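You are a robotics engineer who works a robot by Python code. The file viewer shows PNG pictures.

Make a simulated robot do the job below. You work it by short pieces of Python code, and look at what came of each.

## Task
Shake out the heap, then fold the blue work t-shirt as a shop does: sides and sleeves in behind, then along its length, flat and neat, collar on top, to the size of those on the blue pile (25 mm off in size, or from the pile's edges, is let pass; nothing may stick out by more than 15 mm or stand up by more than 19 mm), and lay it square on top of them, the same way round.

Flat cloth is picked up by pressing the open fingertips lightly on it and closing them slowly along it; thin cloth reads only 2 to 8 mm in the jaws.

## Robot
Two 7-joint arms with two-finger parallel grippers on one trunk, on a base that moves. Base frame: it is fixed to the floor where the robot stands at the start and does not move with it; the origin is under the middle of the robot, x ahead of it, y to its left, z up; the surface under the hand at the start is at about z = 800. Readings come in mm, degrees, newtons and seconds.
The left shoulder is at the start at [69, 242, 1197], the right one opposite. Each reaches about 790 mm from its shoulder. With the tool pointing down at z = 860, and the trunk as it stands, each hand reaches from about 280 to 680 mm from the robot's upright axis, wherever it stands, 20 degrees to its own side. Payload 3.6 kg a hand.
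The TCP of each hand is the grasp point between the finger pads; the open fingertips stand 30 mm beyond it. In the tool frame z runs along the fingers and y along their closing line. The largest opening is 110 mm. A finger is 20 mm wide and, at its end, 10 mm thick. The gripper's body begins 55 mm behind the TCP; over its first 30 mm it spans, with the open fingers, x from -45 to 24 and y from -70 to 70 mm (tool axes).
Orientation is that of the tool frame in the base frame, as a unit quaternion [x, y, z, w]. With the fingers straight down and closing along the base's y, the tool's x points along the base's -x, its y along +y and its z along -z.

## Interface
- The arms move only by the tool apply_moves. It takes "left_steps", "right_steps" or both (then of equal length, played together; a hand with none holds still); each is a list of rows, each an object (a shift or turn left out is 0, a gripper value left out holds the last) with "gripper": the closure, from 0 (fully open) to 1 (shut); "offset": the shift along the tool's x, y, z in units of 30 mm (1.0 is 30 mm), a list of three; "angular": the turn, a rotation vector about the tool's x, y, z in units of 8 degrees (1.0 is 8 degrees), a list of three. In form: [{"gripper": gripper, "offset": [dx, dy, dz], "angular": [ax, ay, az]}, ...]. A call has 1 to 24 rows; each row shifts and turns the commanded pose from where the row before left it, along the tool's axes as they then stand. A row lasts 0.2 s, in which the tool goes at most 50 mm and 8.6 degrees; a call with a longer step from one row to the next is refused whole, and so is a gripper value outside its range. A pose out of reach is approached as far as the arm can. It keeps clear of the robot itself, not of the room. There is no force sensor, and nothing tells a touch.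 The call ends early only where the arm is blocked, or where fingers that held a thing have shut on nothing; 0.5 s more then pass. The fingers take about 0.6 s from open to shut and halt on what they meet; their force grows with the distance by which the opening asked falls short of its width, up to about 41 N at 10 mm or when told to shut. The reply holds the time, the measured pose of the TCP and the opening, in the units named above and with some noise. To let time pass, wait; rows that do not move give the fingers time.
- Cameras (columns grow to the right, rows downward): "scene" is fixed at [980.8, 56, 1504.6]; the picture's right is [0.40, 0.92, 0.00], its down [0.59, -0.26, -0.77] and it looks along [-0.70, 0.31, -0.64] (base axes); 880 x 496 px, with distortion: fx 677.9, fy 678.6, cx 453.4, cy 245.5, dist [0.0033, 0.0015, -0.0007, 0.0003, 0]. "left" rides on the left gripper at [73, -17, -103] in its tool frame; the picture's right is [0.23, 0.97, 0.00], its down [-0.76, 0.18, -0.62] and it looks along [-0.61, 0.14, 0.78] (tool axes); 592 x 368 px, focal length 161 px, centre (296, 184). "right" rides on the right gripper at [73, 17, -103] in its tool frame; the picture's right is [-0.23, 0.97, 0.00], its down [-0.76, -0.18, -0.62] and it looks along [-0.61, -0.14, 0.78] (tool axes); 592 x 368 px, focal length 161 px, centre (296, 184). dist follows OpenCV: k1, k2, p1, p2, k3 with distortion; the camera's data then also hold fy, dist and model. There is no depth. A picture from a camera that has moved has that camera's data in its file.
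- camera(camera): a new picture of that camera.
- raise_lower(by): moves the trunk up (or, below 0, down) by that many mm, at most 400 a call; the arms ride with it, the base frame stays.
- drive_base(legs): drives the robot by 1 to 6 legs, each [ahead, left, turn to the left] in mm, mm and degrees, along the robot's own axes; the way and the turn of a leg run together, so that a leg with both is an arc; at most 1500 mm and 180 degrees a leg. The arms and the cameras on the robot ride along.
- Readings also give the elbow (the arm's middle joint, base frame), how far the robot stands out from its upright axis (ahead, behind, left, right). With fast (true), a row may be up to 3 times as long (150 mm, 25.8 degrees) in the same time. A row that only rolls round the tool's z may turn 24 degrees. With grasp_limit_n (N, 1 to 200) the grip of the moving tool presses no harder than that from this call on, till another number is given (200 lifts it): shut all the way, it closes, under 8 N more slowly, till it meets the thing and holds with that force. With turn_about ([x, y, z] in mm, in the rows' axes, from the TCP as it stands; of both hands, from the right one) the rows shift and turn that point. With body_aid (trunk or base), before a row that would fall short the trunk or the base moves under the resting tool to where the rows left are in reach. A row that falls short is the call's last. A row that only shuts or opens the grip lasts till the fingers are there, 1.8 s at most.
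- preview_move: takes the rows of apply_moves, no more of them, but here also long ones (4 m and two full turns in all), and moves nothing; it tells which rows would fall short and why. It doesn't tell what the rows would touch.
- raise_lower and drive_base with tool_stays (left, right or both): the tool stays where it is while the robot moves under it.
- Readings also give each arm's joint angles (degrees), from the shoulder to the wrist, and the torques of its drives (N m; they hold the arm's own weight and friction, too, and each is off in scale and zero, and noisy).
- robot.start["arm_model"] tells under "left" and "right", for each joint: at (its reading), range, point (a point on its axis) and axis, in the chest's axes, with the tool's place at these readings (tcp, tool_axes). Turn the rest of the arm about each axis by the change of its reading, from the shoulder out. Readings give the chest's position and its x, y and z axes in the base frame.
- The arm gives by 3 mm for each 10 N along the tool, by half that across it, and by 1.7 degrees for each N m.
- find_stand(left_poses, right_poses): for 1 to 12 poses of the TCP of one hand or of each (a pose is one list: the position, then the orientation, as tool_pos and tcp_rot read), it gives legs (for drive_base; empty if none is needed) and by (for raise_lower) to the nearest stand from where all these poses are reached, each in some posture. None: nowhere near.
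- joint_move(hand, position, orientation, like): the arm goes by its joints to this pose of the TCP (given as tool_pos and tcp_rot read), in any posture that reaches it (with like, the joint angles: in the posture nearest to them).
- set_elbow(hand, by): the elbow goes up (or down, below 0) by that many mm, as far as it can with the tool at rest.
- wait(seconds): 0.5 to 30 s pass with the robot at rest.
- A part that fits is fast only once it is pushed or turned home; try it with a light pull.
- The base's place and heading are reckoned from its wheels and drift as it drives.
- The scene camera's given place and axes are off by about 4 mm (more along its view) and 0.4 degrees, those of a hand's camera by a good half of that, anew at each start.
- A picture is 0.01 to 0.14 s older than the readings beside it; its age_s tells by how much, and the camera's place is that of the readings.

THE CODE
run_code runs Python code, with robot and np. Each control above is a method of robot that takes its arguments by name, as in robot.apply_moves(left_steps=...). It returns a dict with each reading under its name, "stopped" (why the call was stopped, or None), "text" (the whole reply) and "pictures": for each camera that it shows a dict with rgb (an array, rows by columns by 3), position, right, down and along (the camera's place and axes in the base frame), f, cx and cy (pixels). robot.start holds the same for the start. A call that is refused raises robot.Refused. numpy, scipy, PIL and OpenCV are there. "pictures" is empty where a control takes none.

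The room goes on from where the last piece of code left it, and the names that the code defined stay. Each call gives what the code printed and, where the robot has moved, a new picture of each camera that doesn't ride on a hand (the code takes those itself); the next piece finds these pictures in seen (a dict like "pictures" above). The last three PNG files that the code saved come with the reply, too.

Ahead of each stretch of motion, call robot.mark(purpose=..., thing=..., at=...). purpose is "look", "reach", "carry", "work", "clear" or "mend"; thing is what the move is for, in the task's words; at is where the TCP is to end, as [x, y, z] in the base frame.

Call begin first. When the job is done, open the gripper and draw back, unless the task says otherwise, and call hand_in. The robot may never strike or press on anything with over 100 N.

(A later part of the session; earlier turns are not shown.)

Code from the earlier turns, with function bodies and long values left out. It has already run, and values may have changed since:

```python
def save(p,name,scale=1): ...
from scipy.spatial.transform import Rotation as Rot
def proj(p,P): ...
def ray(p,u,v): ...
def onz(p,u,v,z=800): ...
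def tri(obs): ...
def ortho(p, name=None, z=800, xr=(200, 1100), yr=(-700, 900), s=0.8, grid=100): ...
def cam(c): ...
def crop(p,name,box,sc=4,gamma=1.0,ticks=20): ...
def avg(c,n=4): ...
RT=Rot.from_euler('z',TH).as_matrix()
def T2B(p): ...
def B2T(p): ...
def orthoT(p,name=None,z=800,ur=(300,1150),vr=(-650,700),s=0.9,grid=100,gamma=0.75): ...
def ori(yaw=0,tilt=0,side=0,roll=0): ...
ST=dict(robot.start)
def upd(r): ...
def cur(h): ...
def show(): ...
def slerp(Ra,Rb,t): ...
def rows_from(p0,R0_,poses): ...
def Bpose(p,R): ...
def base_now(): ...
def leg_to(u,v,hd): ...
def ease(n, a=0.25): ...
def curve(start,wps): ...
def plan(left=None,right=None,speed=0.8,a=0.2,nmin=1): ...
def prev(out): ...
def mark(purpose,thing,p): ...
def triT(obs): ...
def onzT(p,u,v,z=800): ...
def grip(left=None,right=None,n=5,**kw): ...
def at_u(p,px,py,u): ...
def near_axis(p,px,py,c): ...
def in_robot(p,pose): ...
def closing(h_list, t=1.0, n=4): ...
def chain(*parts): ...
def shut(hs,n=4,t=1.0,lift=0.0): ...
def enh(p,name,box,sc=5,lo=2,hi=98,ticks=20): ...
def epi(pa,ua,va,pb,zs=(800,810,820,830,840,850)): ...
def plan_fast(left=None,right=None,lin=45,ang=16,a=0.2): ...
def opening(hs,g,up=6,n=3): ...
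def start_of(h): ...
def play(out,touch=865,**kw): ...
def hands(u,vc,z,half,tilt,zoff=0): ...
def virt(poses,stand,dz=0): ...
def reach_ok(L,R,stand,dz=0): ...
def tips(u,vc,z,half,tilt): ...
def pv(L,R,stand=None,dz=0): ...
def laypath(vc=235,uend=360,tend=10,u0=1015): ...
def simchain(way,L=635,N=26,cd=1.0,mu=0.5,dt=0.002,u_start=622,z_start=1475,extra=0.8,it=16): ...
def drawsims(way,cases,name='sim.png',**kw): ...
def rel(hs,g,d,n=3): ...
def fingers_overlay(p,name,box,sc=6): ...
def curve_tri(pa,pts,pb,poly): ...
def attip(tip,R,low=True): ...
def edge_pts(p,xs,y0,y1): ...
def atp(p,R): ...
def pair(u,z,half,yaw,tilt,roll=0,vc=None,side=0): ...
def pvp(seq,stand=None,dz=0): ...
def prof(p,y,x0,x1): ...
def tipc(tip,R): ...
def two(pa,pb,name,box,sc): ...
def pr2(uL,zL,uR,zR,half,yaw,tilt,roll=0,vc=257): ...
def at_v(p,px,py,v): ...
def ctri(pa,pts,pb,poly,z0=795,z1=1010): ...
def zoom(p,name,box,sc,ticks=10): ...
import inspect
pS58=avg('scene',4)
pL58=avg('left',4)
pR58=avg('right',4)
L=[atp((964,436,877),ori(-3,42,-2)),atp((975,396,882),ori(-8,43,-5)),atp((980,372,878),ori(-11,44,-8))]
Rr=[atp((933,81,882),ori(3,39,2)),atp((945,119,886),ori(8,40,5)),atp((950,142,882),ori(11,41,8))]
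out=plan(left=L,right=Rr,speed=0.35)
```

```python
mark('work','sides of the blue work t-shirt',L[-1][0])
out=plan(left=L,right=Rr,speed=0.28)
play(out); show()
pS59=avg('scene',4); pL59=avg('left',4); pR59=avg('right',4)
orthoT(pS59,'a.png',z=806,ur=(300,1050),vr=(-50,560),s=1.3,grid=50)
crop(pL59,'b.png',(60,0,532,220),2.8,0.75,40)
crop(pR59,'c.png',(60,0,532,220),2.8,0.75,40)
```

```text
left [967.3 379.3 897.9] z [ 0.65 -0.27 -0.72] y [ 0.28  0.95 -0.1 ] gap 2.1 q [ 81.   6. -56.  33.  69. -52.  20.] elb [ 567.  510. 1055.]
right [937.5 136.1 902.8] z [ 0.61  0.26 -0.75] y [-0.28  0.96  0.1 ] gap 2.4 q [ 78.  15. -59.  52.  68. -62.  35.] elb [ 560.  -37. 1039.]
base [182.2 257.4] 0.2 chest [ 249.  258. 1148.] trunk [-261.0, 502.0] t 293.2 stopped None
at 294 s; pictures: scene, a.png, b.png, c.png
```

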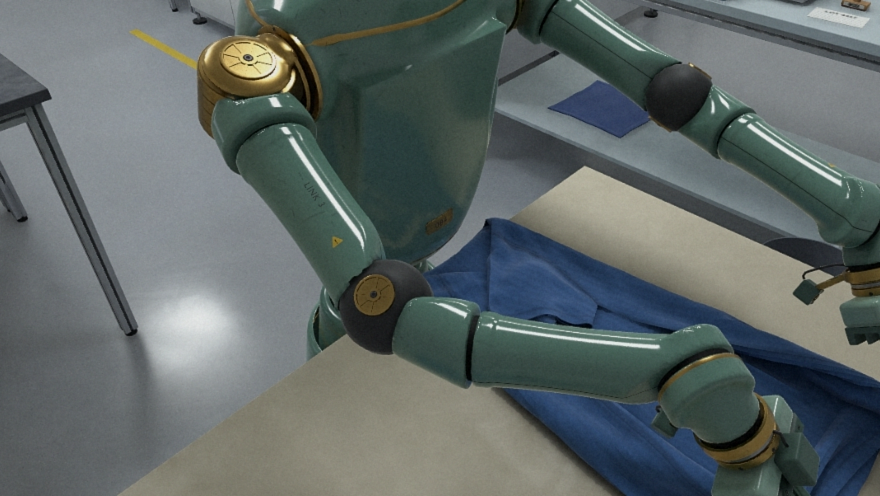

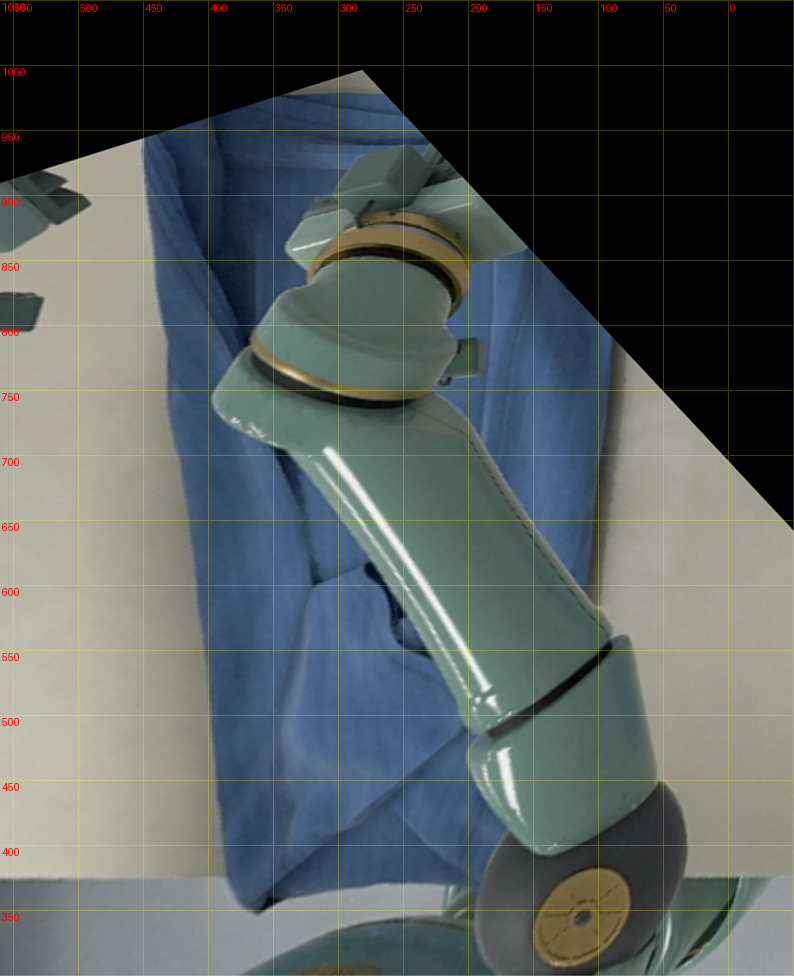

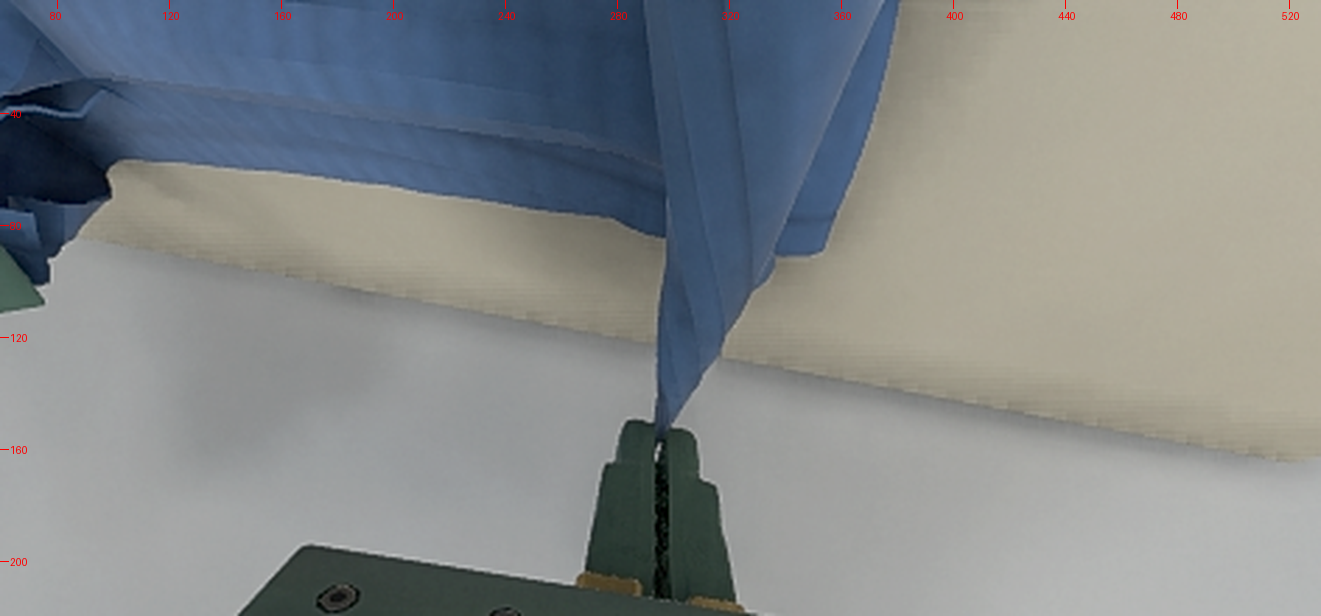

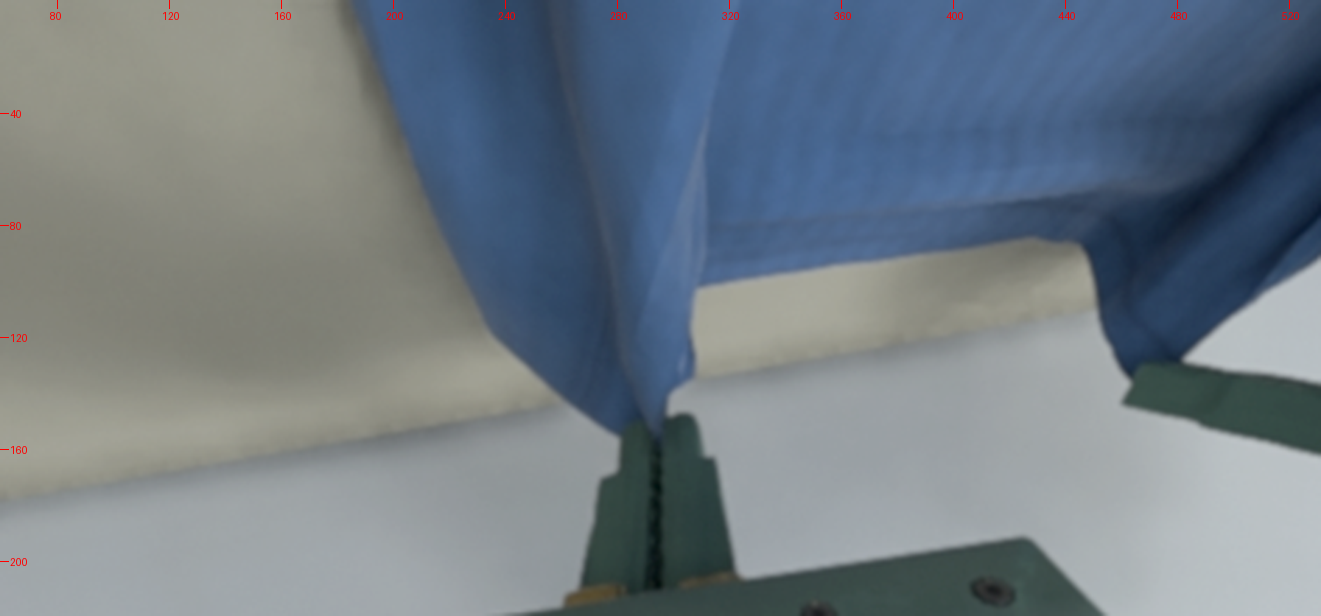

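```python
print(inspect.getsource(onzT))
for nm,p,pts in(('L rim',pL59,[(354,88),(365,50),(380,0)]),('L front hem',pL59,[(105,57),(200,66),(280,78),(296,85)]),('L back hem',pL59,[(100,29),(200,39),(260,48),(295,58)]),
                ('R rim',pR59,[(235,118),(210,60),(186,0)]),('R front hem',pR59,[(310,101),(380,91),(440,85)]),('R back hem',pR59,[(312,82),(380,75),(440,69)])):
    print(nm,[np.round(onzT(p,q,806 if 'rim' in nm else 803))[:2].tolist() for q in pts])
orthoT(pL59,'a.png',z=805,ur=(650,1060),vr=(30,520),s=2.2,grid=50)
orthoT(pR59,'b.png',z=805,ur=(650,1060),vr=(30,520),s=2.2,grid=50)
crop(pS59,'c.png',(480,230,880,496),3.2,0.7,20)
```

```text
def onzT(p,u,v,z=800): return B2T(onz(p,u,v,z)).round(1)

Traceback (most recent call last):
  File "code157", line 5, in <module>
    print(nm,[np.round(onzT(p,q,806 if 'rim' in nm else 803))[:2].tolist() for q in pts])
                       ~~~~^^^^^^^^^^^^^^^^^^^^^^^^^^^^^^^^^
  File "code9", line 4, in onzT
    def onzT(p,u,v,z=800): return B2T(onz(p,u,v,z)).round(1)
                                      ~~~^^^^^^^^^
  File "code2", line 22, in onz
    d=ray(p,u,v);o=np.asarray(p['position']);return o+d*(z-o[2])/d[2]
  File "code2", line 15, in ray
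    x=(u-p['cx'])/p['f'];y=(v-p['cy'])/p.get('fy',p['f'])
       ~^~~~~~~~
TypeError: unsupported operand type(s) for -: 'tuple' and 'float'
at 294 s; pictures: none, as the robot has not moved
```

```python
show()
for nm,p,pts in(('L rim',pL59,[(354,88),(365,50),(380,0)]),('L front hem',pL59,[(105,57),(200,66),(280,78),(296,85)]),('L back hem',pL59,[(100,29),(200,39),(260,48),(295,58)]),
                ('R rim',pR59,[(235,118),(210,60),(186,0)]),('R front hem',pR59,[(310,101),(380,91),(440,85)]),('R back hem',pR59,[(312,82),(380,75),(440,69)])):
    print(nm,[np.round(onzT(p,q[0],q[1],806 if 'rim' in nm else 803))[:2].tolist() for q in pts])
orthoT(pL59,'a.png',z=805,ur=(650,1060),vr=(30,520),s=2.2,grid=50)
orthoT(pR59,'b.png',z=805,ur=(650,1060),vr=(30,520),s=2.2,grid=50)
crop(pS59,'c.png',(480,230,880,496),3.2,0.7,20)
```

```text
left [967.3 379.3 897.9] z [ 0.65 -0.27 -0.72] y [ 0.28  0.95 -0.1 ] gap 2.1 q [ 81.   6. -56.  33.  69. -52.  20.] elb [ 567.  510. 1055.]
right [937.5 136.1 902.8] z [ 0.61  0.26 -0.75] y [-0.28  0.96  0.1 ] gap 2.4 q [ 78.  15. -59.  52.  68. -62.  35.] elb [ 560.  -37. 1039.]
base [182.2 257.4] 0.2 chest [ 249.  258. 1148.] trunk [-261.0, 502.0] t 293.2 stopped None
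L rim [[974.0, 408.0], [940.0, 407.0], [913.0, 407.0]]
L front hem [[981.0, 107.0], [975.0, 247.0], [977.0, 336.0], [983.0, 352.0]]
L back hem [[947.0, 157.0], [946.0, 270.0], [949.0, 325.0], [954.0, 354.0]]
R rim [[987.0, 91.0], [918.0, 90.0], [884.0, 91.0]]
R front hem [[981.0, 182.0], [981.0, 278.0], [986.0, 379.0]]
R back hem [[953.0, 179.0], [955.0, 261.0], [958.0, 346.0]]
at 294 s; pictures: a.png, b.png, c.png
```

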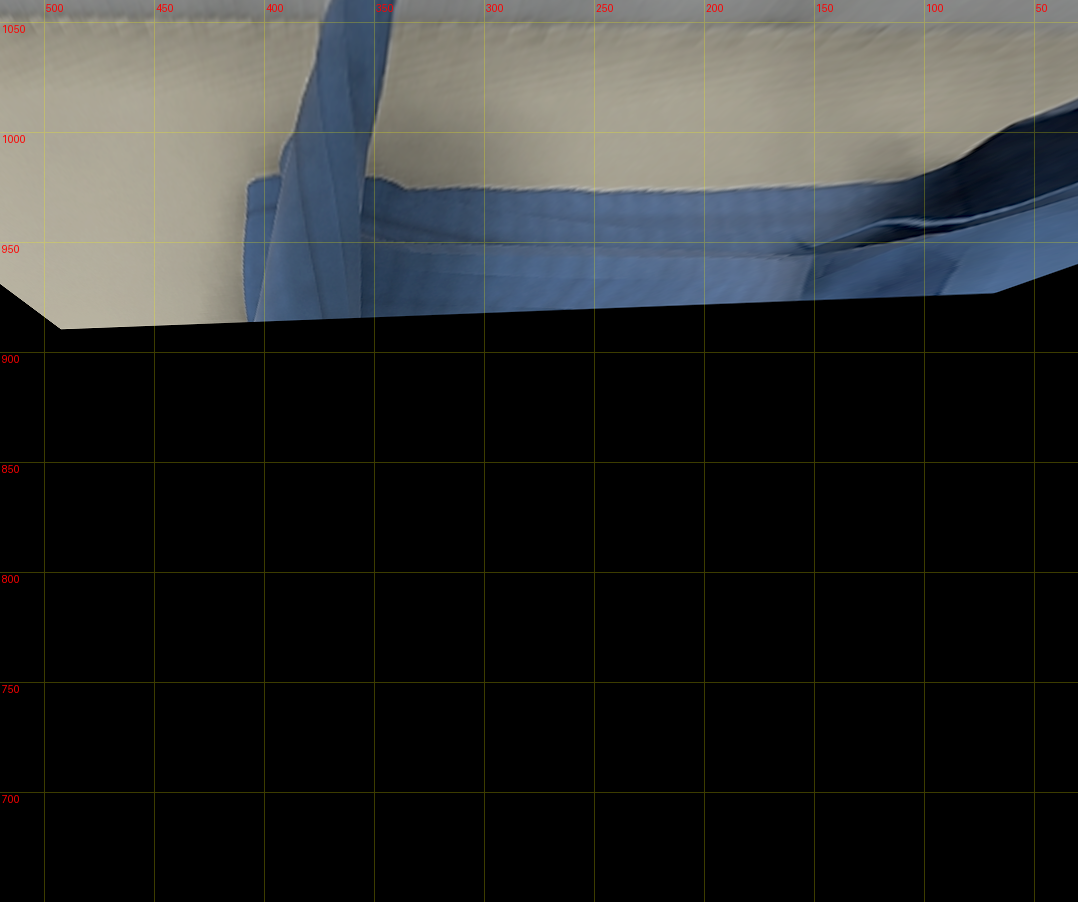

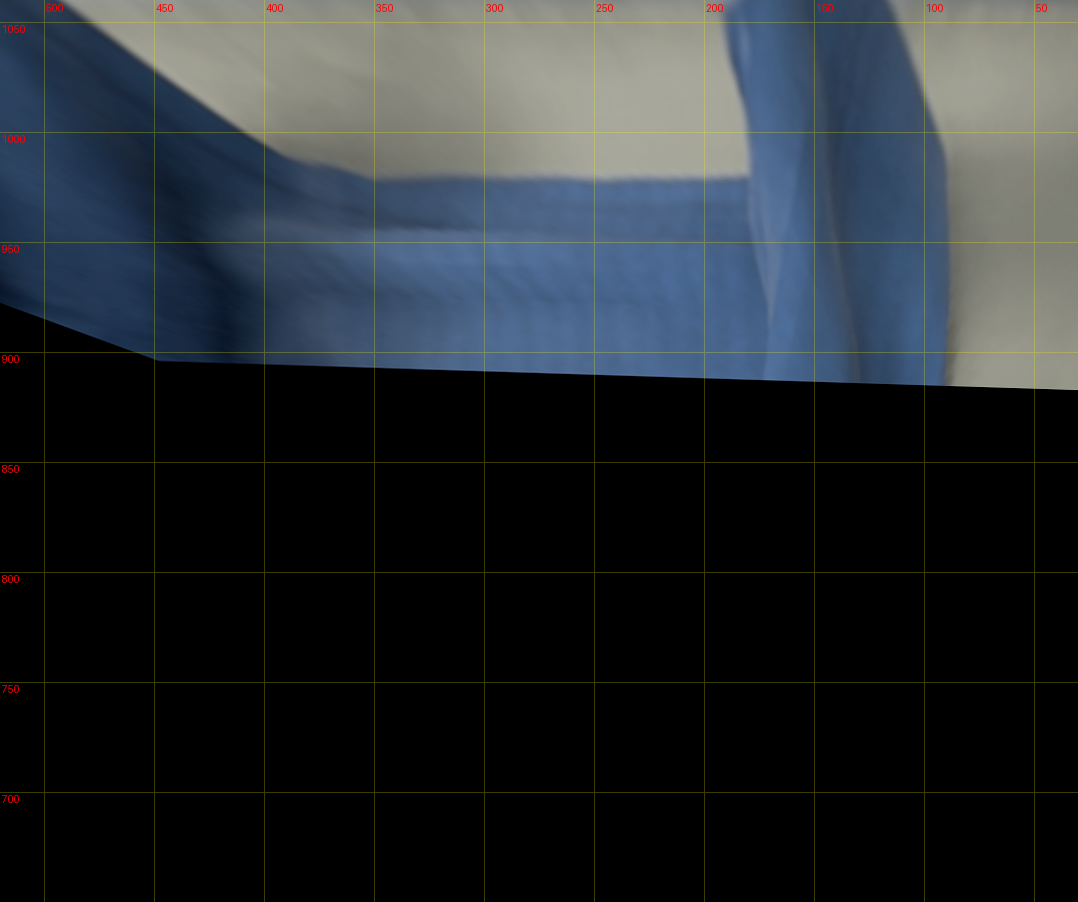

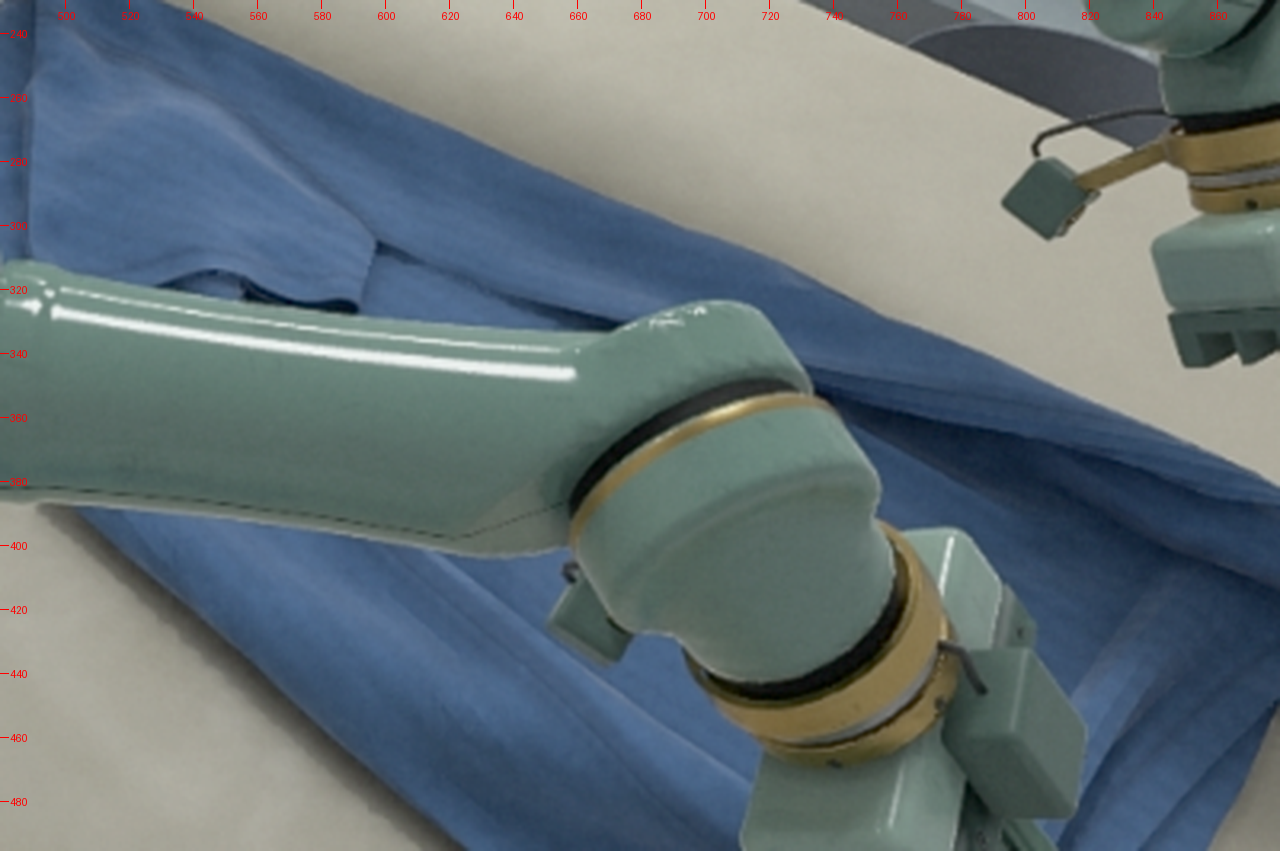

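```python
L=[atp((981,342,890),ori(-14,45,-12)),atp((984,309,872),ori(-17,46,-17)),atp((986,295,845),ori(-18,46,-20)),atp((985,294,828),ori(-18,46,-20))]
Rr=[atp((952,172,894),ori(14,42,12)),atp((956,207,876),ori(17,43,17)),atp((959,222,849),ori(18,43,20)),atp((958,224,832),ori(18,43,20))]
def body_gap(Lp,Rp):
    def pts(P):
        p,R=P; g=np.array([[x,y,z] for x in np.linspace(-45,24,6) for y in np.linspace(-70,70,11) for z in(-55,-70,-85,-110)]); return p+g@R.T
    a,b=pts(Lp),pts(Rp); return np.min(np.linalg.norm(a[:,None]-b[None],axis=2)).round(), (a[:,1].min()-b[:,1].max()).round()
print([body_gap(a,b) for a,b in zip(L,Rr)])
out=plan(left=L,right=Rr,speed=0.25)
t=prev(out); print(len(out['left']),t)
if 'every row' in t:
    mark('work','sides of the blue work t-shirt',L[-1][0])
    play(out); show()
    pS60=avg('scene',4); pL60=avg('left',4); pR60=avg('right',4)
    orthoT(pS60,'a.png',z=806,ur=(300,1050),vr=(-50,560),s=1.3,grid=50)
    crop(pL60,'b.png',(60,0,532,220),2.8,0.75,40)
    crop(pR60,'c.png',(60,0,532,220),2.8,0.75,40)
```

```text
[(np.float64(87.0), np.float64(83.0)), (np.float64(45.0), np.float64(38.0)), (np.float64(31.0), np.float64(21.0)), (np.float64(29.0), np.float64(18.0))]
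11 left hand would fall short: row 6, 7, 8, 9, 10 (row 6: the arm is stretched; short by 13.0 mm and 3.0 degrees; the last pose is in reach with the trunk moved by -150.0 mm; with body_aid the robot looks for a place from which the rows are in reach)
right hand would fall short: row 9 (row 9: the arm is stretched; short by 13.0 mm and 1.0 degrees; the last pose is in reach with the trunk moved by -100.0 mm; with body_aid the robot looks for a place from which the rows are in reach)
at 294 s; pictures: scene
```

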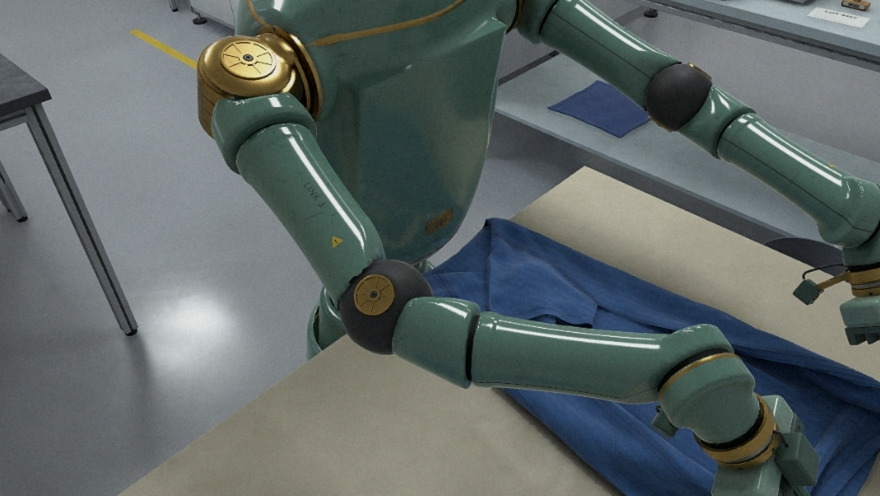

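```python
def camlow(P,h):
    p,R=P; c=p+R@np.array([73,-17 if h=='left' else 17,-103.]); 
    g=np.array([[24,y,z] for y in(-70,70) for z in(-55,-85)]); b=(p+g@R.T)[:,2].min()
    return c.round().tolist(),round(b)
for (yw,tl,sd) in[(22,50,8),(26,50,8),(22,52,12),(26,53,8),(20,50,14)]:
    Lp=atp((982,294,826),ori(-yw,tl,-sd)); Rp=atp((957,224,830),ori(yw,tl-3,sd))
    o={'left':[(Lp[0],Lp[1],1.0)],'right':[(Rp[0],Rp[1],1.0)]}
    print((yw,tl,sd),body_gap(Lp,Rp),camlow(Lp,'left'),camlow(Rp,'right'),prev(o)[:230].replace('\n',' | '))
```

```text
(22, 50, 8) (np.float64(8.0), np.float64(-12.0)) ([850.0, 349.0, 856.0], 855) ([826.0, 170.0, 868.0], 863) left hand would fall short: row 1 (row 1: the arm is stretched; short by 38.0 mm and 5.0 degrees; the last pose is in reach with the trunk moved by -100.0 mm; with body_aid the robot looks for a place from which the rows are in re
(26, 50, 8) (np.float64(10.0), np.float64(-5.0)) ([854.0, 358.0, 856.0], 855) ([830.0, 161.0, 868.0], 863) left hand would fall short: row 1 (row 1: the arm is stretched; short by 45.0 mm and 8.0 degrees; the last pose is in reach with the trunk moved by -100.0 mm; with body_aid the robot looks for a place from which the rows are in re
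(22, 52, 12) (np.float64(16.0), np.float64(4.0)) ([852.0, 357.0, 851.0], 849) ([829.0, 161.0, 862.0], 857) left hand would fall short: row 1 (row 1: the arm is stretched; short by 38.0 mm and 7.0 degrees; the last pose is in reach with the trunk moved by -100.0 mm; with body_aid the robot looks for a place from which the rows are in re
(26, 53, 8) (np.float64(13.0), np.float64(-0.0)) ([852.0, 358.0, 849.0], 852) ([829.0, 160.0, 860.0], 859) left hand would fall short: row 1 (row 1: the arm is stretched; short by 34.0 mm and 7.0 degrees; the last pose is in reach with the trunk moved by -100.0 mm; with body_aid the robot looks for a place from which the rows are in re
(20, 50, 14) (np.float64(17.0), np.float64(5.0)) ([853.0, 356.0, 856.0], 850) ([830.0, 162.0, 867.0], 857) left hand would fall short: row 1 (row 1: the arm is stretched; short by 46.0 mm and 8.0 degrees; the last pose is in reach with the trunk moved by -100.0 mm; with body_aid the robot looks for a place from which the rows are in re
at 294 s; pictures: scene
```

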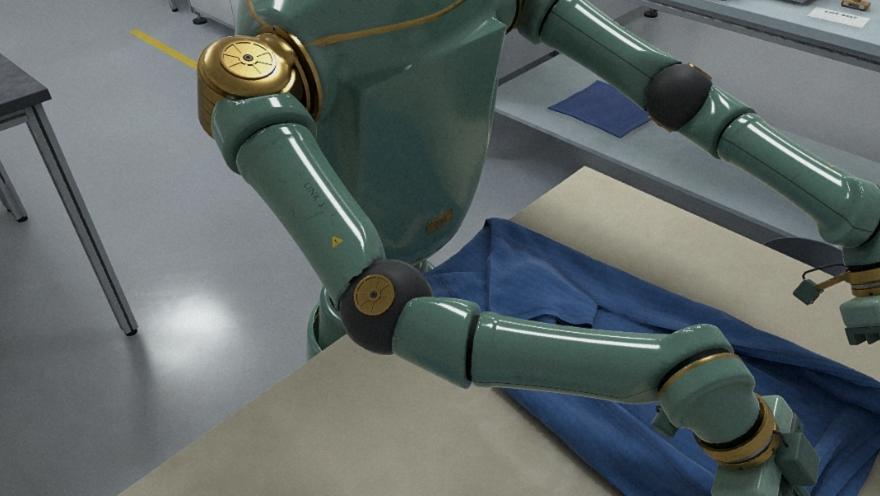

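```python
am=robot.start['arm_model']
from scipy.optimize import least_squares
def fk(h,q,chest=None):
    m=am[h]; R=np.eye(3); t=np.zeros(3); P=[]
    for i in range(7):
        a=np.array(m['axis'][i]); a=a/np.linalg.norm(a); p=np.array(m['point'][i])
        P.append(R@p+t)
        Ri=Rot.from_rotvec(a*np.radians(q[i]-m['at'][i])).as_matrix()
        t=t+R@(p-Ri@p); R=R@Ri
    tcp=R@np.array(m['tcp'])+t; Rt=R@np.array(m['tool_axes']).T
    cp,C=chest if chest else (B2T(ST['chest position']),RT.T@np.array(ST['chest axes']).T)
    return cp+C@tcp, C@Rt, [cp+C@x for x in P]
for h in('left','right'):
    p,R,P=fk(h,ST[h+'_joint angles']); print(h,p.round(1),cur(h)[0].round(1),np.round(P[1]),np.round(P[5]))
def ik(h,P,q0=None,q4min=20,chest=None):
    q0=np.array(ST[h+'_joint angles'] if q0 is None else q0,float); rg=np.array(am[h]['range'],float); rg[:,0]+=3; rg[:,1]-=3; rg[3,0]=q4min
    def f(q):
        p,R,_=fk(h,q,chest); return np.r_[p-P[0],Rot.from_matrix(R.T@P[1]).as_rotvec()*600,(q-q0)*0.02]
    s=least_squares(f,np.clip(q0,rg[:,0]+.1,rg[:,1]-.1),bounds=(rg[:,0],rg[:,1])); return s.x,np.linalg.norm(s.fun[:6])
for P in L: 
    q,e=ik('left',P,q4min=5); print(q.round(),round(e,1))
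for P in Rr: 
    q,e=ik('right',P,q4min=5); print(q.round(),round(e,1))
```

```text
left [967.5 379.8 899.2] [967.3 379.3 897.9] [ 267.  500. 1144.] [ 845.  430. 1035.]
right [937.1 135.8 903.3] [937.5 136.1 902.8] [ 269.   16. 1144.] [ 821.   87. 1046.]
[ 83.   2. -52.  26.  76. -51.   7.] 0.0
[ 85.  -5. -44.  11.  85. -49. -15.] 13.2
[ 82.  -5. -43.  11.  90. -48. -21.] 29.1
[ 81.  -5. -44.  11.  90. -47. -23.] 32.7
[ 79.  12. -57.  48.  74. -60.  25.] 0.0
[ 79.   4. -51.  33.  81. -56.   5.] 0.0
[ 83.  -5. -44.  11.  89. -52. -16.] 6.1
[ 81.  -5. -45.  11.  90. -50. -18.] 9.7
at 294 s; pictures: none, as the robot has not moved
```

```python
L=[atp((981,360,885),ori(-12,46,-8)),atp((981,352,888),ori(-13,47,-8)),atp((981,348,889),ori(-14,48,-8)),atp((981,346,889),ori(-14,48,-8))]
Rr=[atp((952,176,896),ori(14,44,8)),atp((956,213,879),ori(17,47,7)),atp((958,229,851),ori(18,48,6)),atp((958,227,827),ori(18,48,6))]
print([body_gap(a,b) for a,b in zip(L,Rr)],camlow(Rr[-1],'right'))
out=plan(left=L,right=Rr,speed=0.25)
t=prev(out); print(len(out['left']),t)
if 'every row' in t:
    mark('work','right side of the blue work t-shirt',Rr[-1][0])
    play(out); show()
    pS60=avg('scene',4); pL60=avg('left',4); pR60=avg('right',4)
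    orthoT(pS60,'a.png',z=806,ur=(300,1050),vr=(-50,560),s=1.3,grid=50)
    crop(pL60,'b.png',(0,0,532,220),2.5,0.75,40)
    crop(pR60,'c.png',(0,0,532,220),2.5,0.75,40)
```

```text
[(np.float64(89.0), np.float64(83.0)), (np.float64(47.0), np.float64(41.0)), (np.float64(30.0), np.float64(22.0)), (np.float64(38.0), np.float64(22.0))] ([822.0, 186.0, 862.0], 860)
11 every row is in reach
left [966.7 353.1 909. ] z [ 0.68 -0.31 -0.67] y [ 0.34  0.94 -0.09] gap 2.1 q [ 80.   6. -57.  37.  66. -50.  20.] elb [ 565.  510. 1049.]
right [943.5 219.4 847.1] z [ 0.67  0.33 -0.66] y [-0.38  0.92  0.07] gap 2.4 q [ 75.   1. -61.  35.  59. -42.  22.] elb [ 557.   36. 1022.]
base [182.2 257.4] 0.2 chest [ 249.  258. 1148.] trunk [-261.0, 502.0] t 296.3 stopped None
at 296 s; pictures: scene, a.png, b.png, c.png
```

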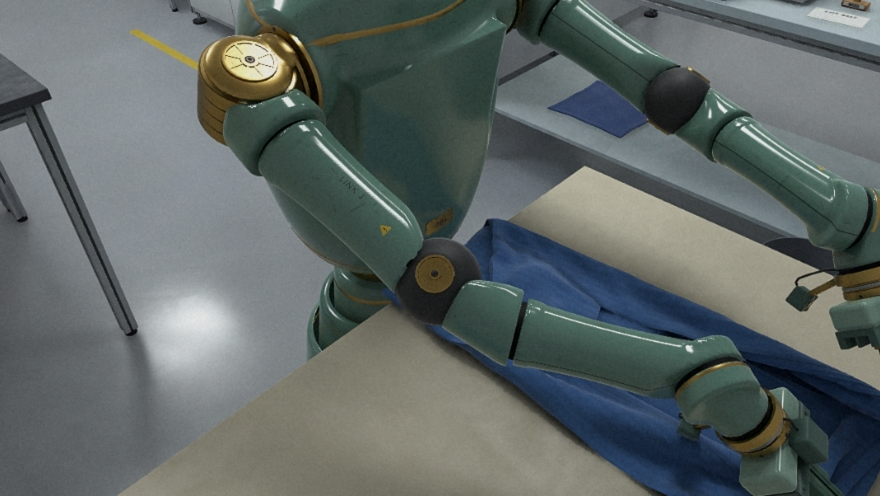

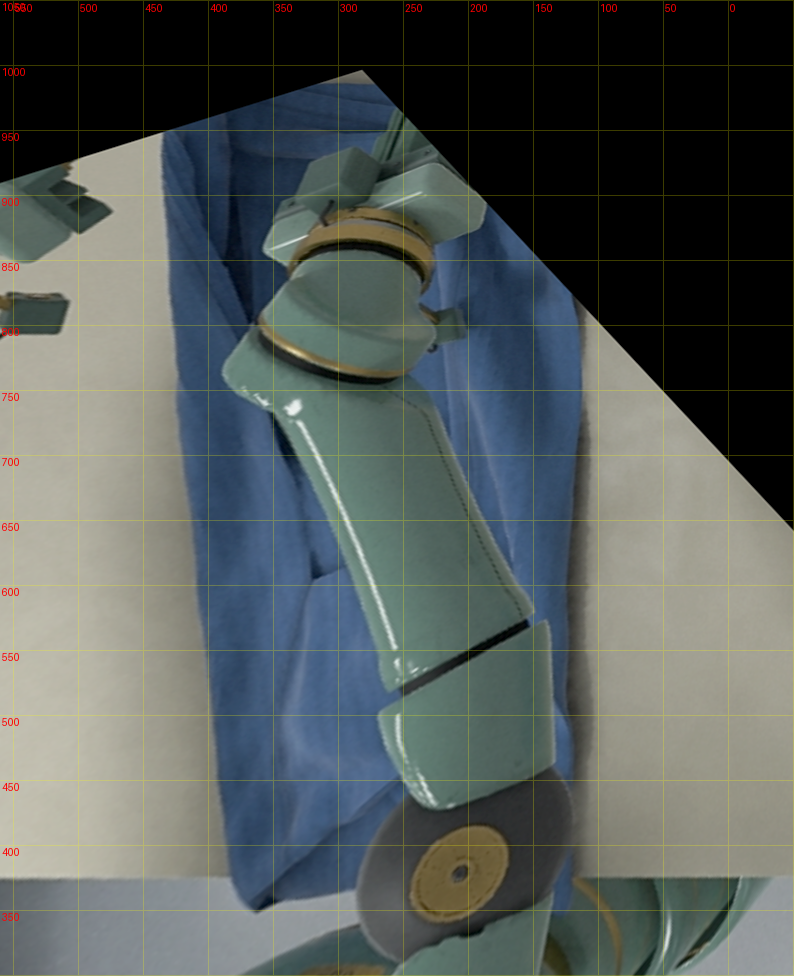

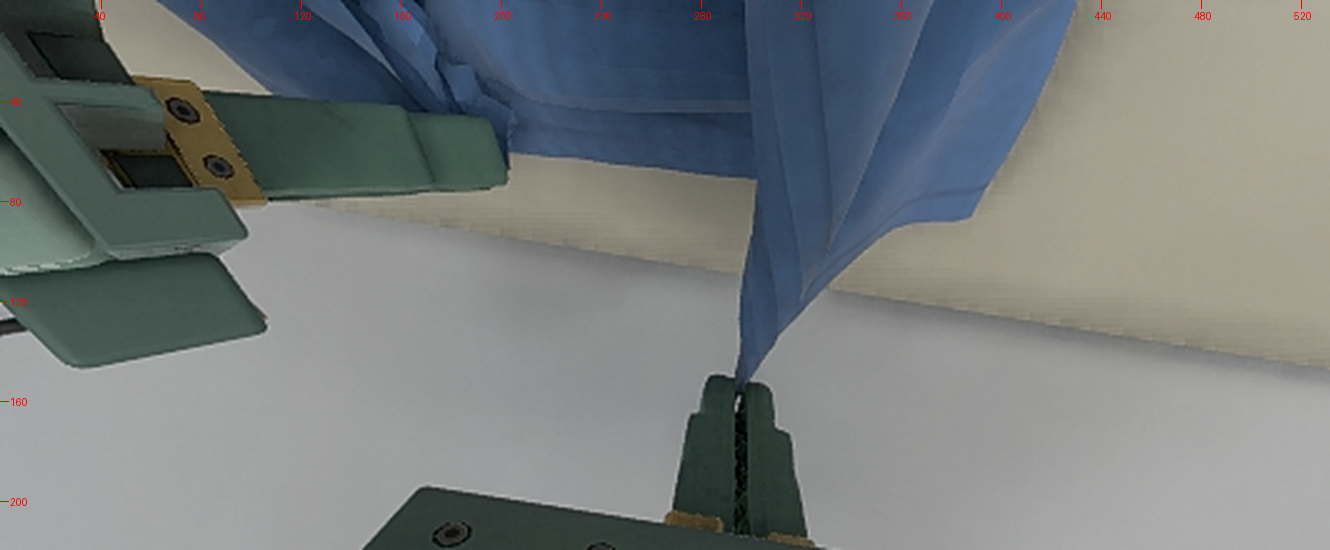

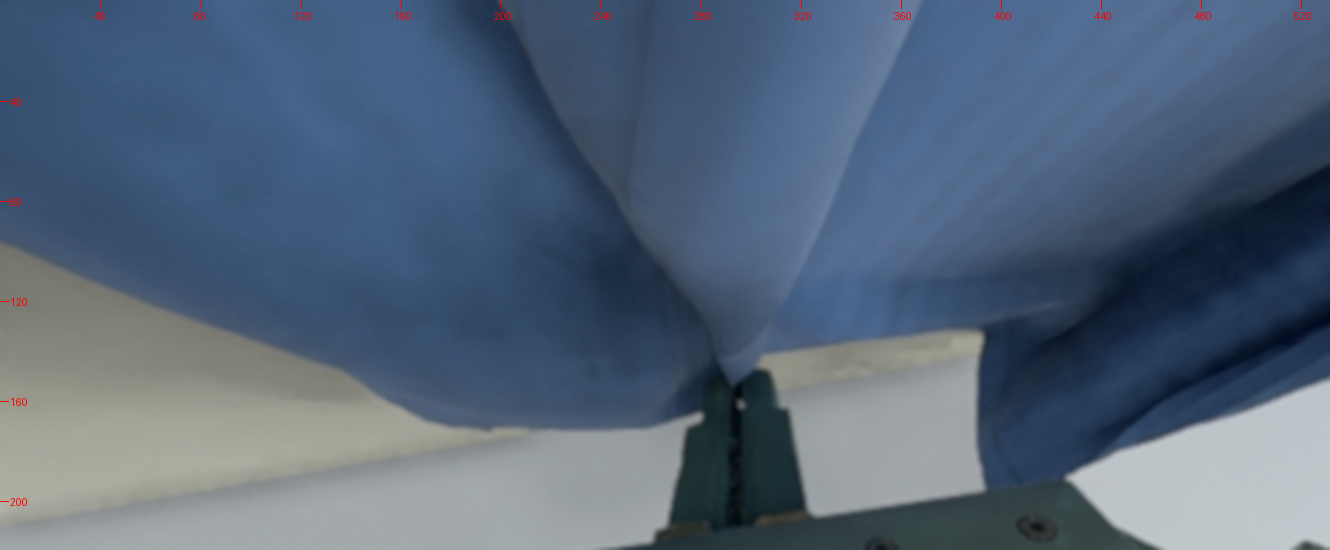

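```python
for nm,p,pts,z in(('L rim',pL60,[(389,86),(410,42),(429,0)],806),('L front hem',pL60,[(205,61),(250,66),(300,71)],803),('L back hem',pL60,[(220,40),(260,44),(298,44)],805),
                ('R rim',pR60,[(137,147),(70,124),(0,97)],812),('R rim from L',pL60,[(65,0),(108,37)],812)):
    print(nm,[np.round(onzT(p,q[0],q[1],z))[:2].tolist() for q in pts])
```

```text
L rim [[988.0, 409.0], [948.0, 408.0], [926.0, 406.0]]
L front hem [[984.0, 211.0], [985.0, 268.0], [985.0, 324.0]]
L back hem [[956.0, 253.0], [957.0, 293.0], [955.0, 328.0]]
R rim [[932.0, 126.0], [904.0, 120.0], [887.0, 118.0]]
R rim from L [[922.0, 121.0], [954.0, 115.0]]
at 296 s; pictures: none, as the robot has not moved
```

```python
L=[atp((982,311,893),ori(-16,51,-5)),atp((981,276,875),ori(-18,54,-2)),atp((979,259,851),ori(-19,56,0)),atp((977,260,833),ori(-19,57,0))]
Rr=[atp((946,205,865),ori(14,46,4)),atp((935,150,895),ori(8,42,2)),atp((930,115,905),ori(5,40,0)),atp((930,105,907),ori(4,40,0))]
print([body_gap(a,b) for a,b in zip(L,Rr)],camlow(L[-1],'left'))
out=chain(lambda:rel(['right'],0.8,(-2,0,8),3),lambda:plan(left=L,right=Rr,speed=0.27))
print(len(out['left']),[body_gap(a[:2],b[:2])[0] for a,b in zip(out['left'],out['right'])])
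t=prev(out); print(t)
```

```text
[(np.float64(9.0), np.float64(-0.0)), (np.float64(20.0), np.float64(10.0)), (np.float64(40.0), np.float64(22.0)), (np.float64(54.0), np.float64(33.0))] ([834.0, 291.0, 845.0], 860)
14 [np.float64(37.0), np.float64(36.0), np.float64(35.0), np.float64(32.0), np.float64(23.0), np.float64(12.0), np.float64(10.0), np.float64(6.0), np.float64(9.0), np.float64(13.0), np.float64(23.0), np.float64(37.0), np.float64(49.0), np.float64(54.0)]
every row is in reach
at 296 s; pictures: scene
```

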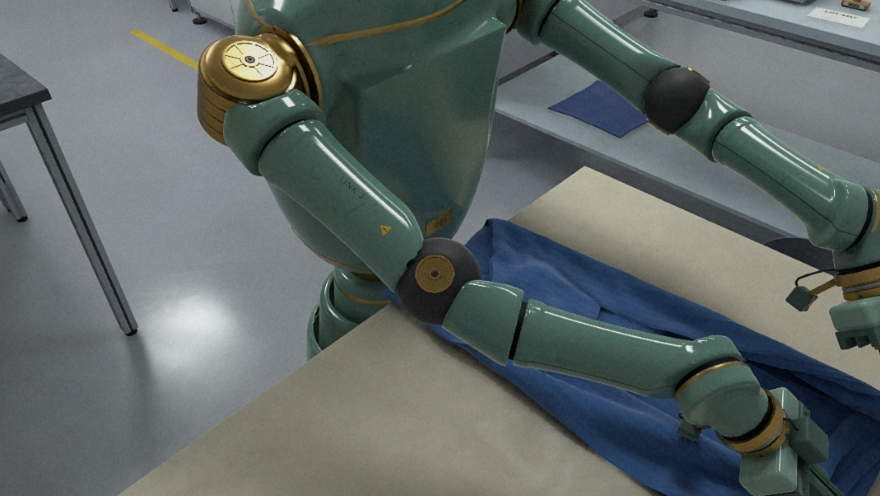

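```python
oR=chain(lambda:rel(['right'],0.8,(-2,0,8),3),lambda:plan(right=Rr,speed=0.45))['right']
oL=plan(left=L,speed=0.27)['left']
sL=start_of('left'); oL=[sL]*6+oL; oR=oR+[oR[-1]]*(len(oL)-len(oR))
out={'left':oL,'right':oR}
g=[body_gap(a[:2],b[:2])[0] for a,b in zip(oL,oR)]; print(len(oL),min(g)); t=prev(out); print(t)
if 'every row' in t and min(g)>25:
    mark('work','left side of the blue work t-shirt',L[-1][0])
    play(out); show()
    pS61=avg('scene',4); pL61=avg('left',4); pR61=avg('right',4)
    orthoT(pS61,'a.png',z=806,ur=(300,1050),vr=(-50,560),s=1.3,grid=50)
    crop(pL61,'b.png',(0,0,592,220),2.3,0.75,40)
    crop(pR61,'c.png',(60,0,592,220),2.5,0.75,40)
```

```text
16 35.0
every row is in reach
left [959.3 265.3 849.5] z [ 0.8  -0.27 -0.54] y [0.33 0.94 0.  ] gap 2.1 q [ 78. -10. -67.  18.  44. -24.  28.] elb [ 550.  422. 1036.]
right [917.2 103.3 928.6] z [ 0.64  0.05 -0.76] y [-0.07  1.    0.01] gap 22.4 q [ 78.  20. -60.  66.  60. -78.  60.] elb [ 554.  -63. 1041.]
base [182.2 257.4] 0.2 chest [ 249.  258. 1148.] trunk [-261.0, 502.0] t 300.1 stopped None
at 300 s; pictures: scene, a.png, b.png, c.png
```

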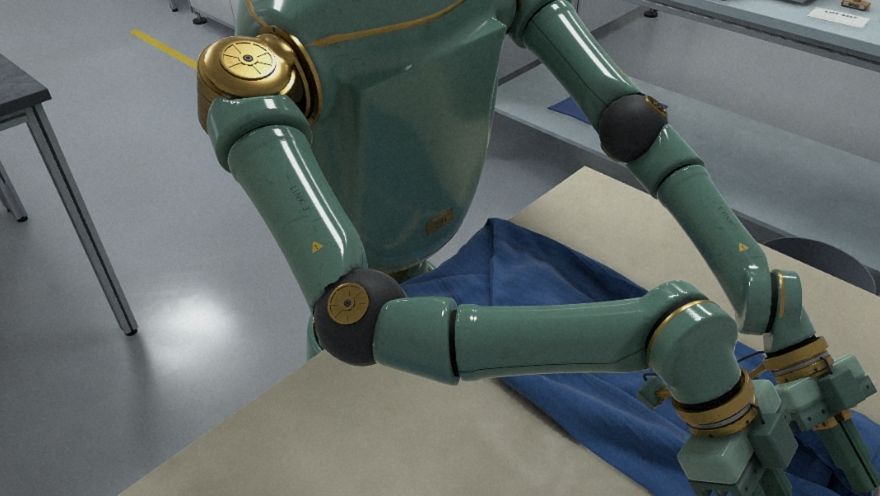

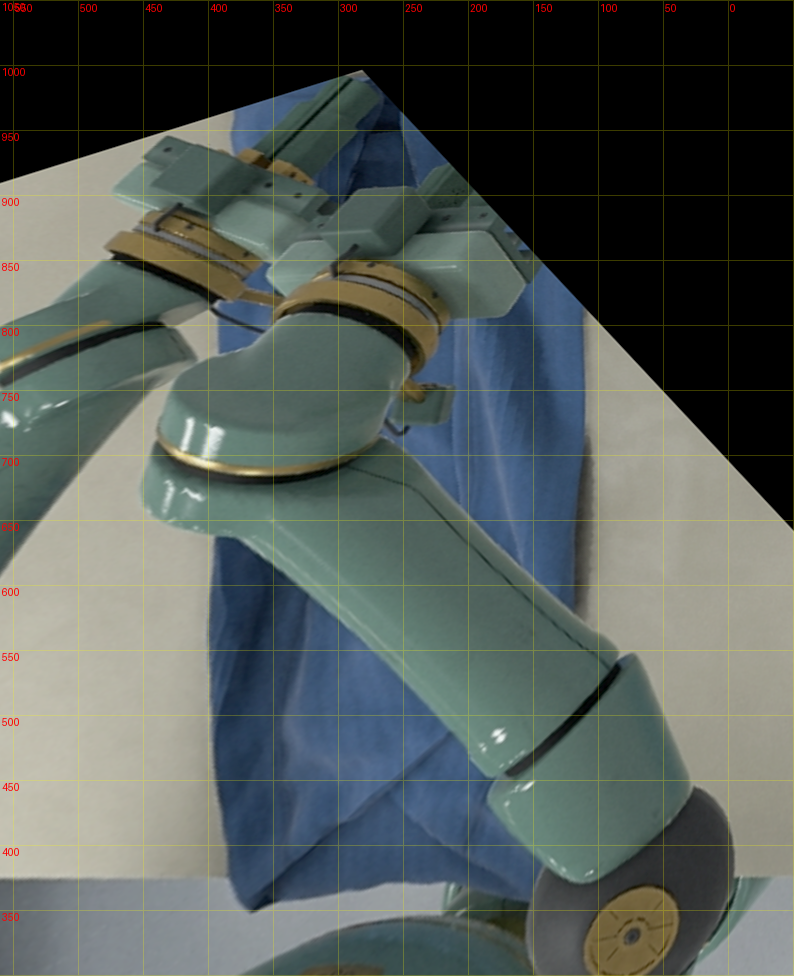

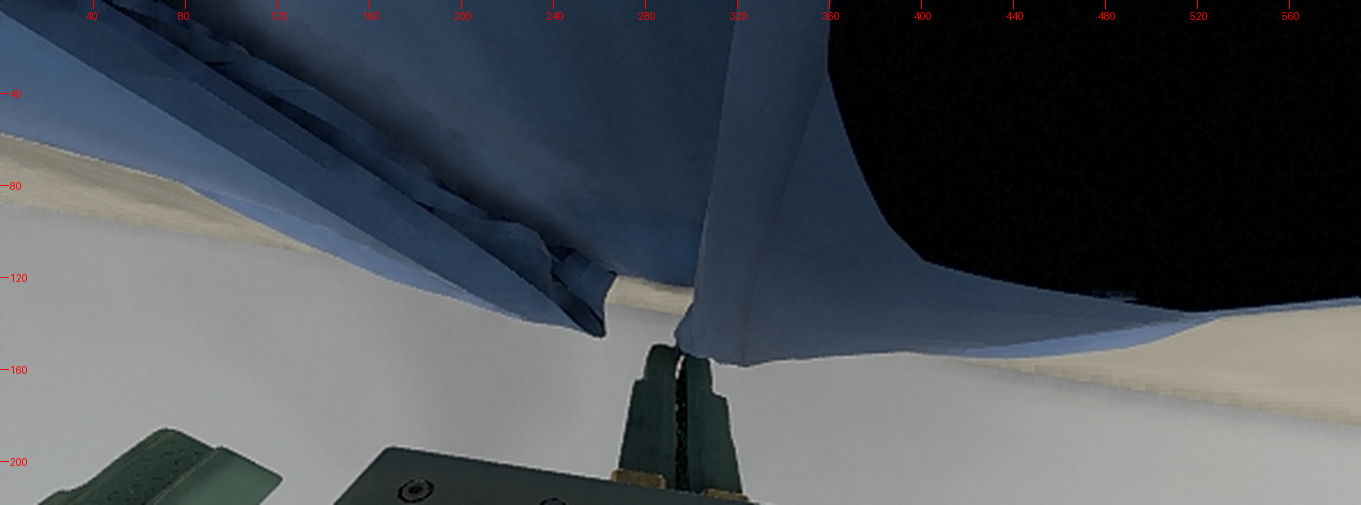

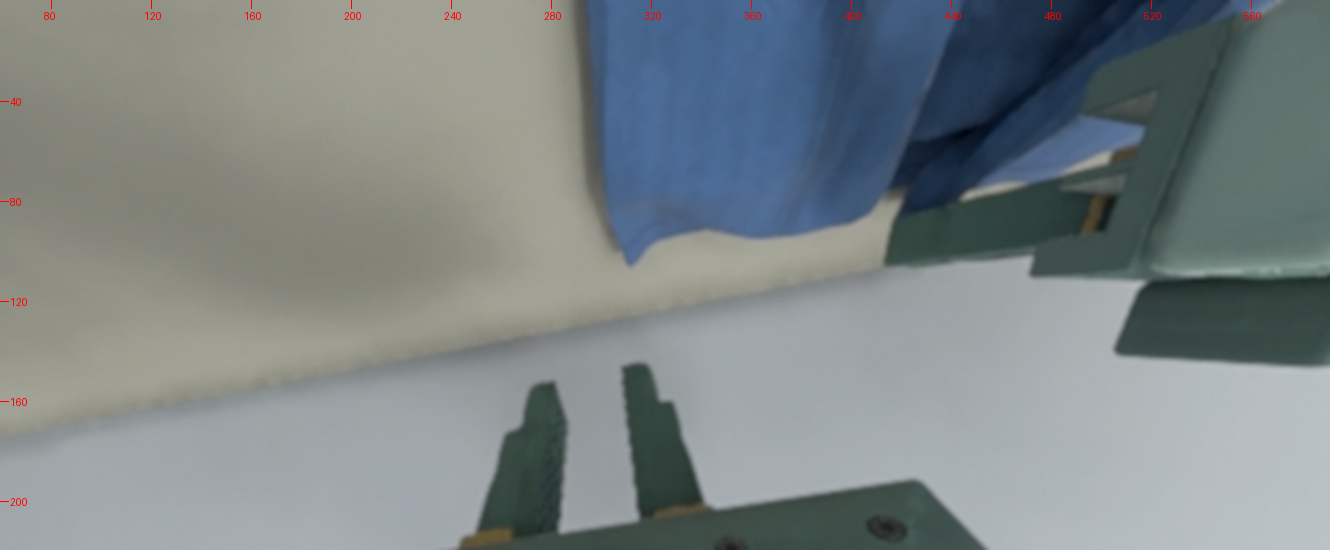

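```python
Lw=[atp((968,272,872),ori(-16,52,0)),atp((945,320,915),ori(-8,38,0)),atp((925,350,935),ori(-3,28,0))]
out=chain(lambda:rel(['left'],0.8,(0,0,6),3),lambda:plan(left=Lw,speed=0.55))
t=prev(out); print(len(out['left']),t)
if 'every row' in t:
    mark('clear','left side of the blue work t-shirt',Lw[-1][0])
    play(out); show()
    pS62=avg('scene',4); pL62=avg('left',4); pR62=avg('right',4)
    orthoT(pS62,'a.png',z=806,ur=(300,1050),vr=(-50,560),s=1.3,grid=50)
    crop(pL62,'b.png',(0,0,532,220),2.5,0.75,40)
    orthoT(pL62,'c.png',z=808,ur=(780,1060),vr=(50,460),s=3,grid=50)
```

```text
11 every row is in reach
left [916.9 350.1 958.7] z [ 0.47 -0.02 -0.88] y [0.05 1.   0.  ] gap 22.0 q [ 86.   2. -55.  44.  68. -92.  58.] elb [ 574.  491. 1084.]
right [917.2 103.4 928.4] z [ 0.64  0.05 -0.76] y [-0.07  1.    0.01] gap 22.4 q [ 78.  20. -60.  66.  60. -78.  60.] elb [ 554.  -63. 1041.]
base [182.2 257.4] 0.2 chest [ 249.  258. 1148.] trunk [-261.0, 502.0] t 302.5 stopped None
at 303 s; pictures: scene, a.png, b.png, c.png
```

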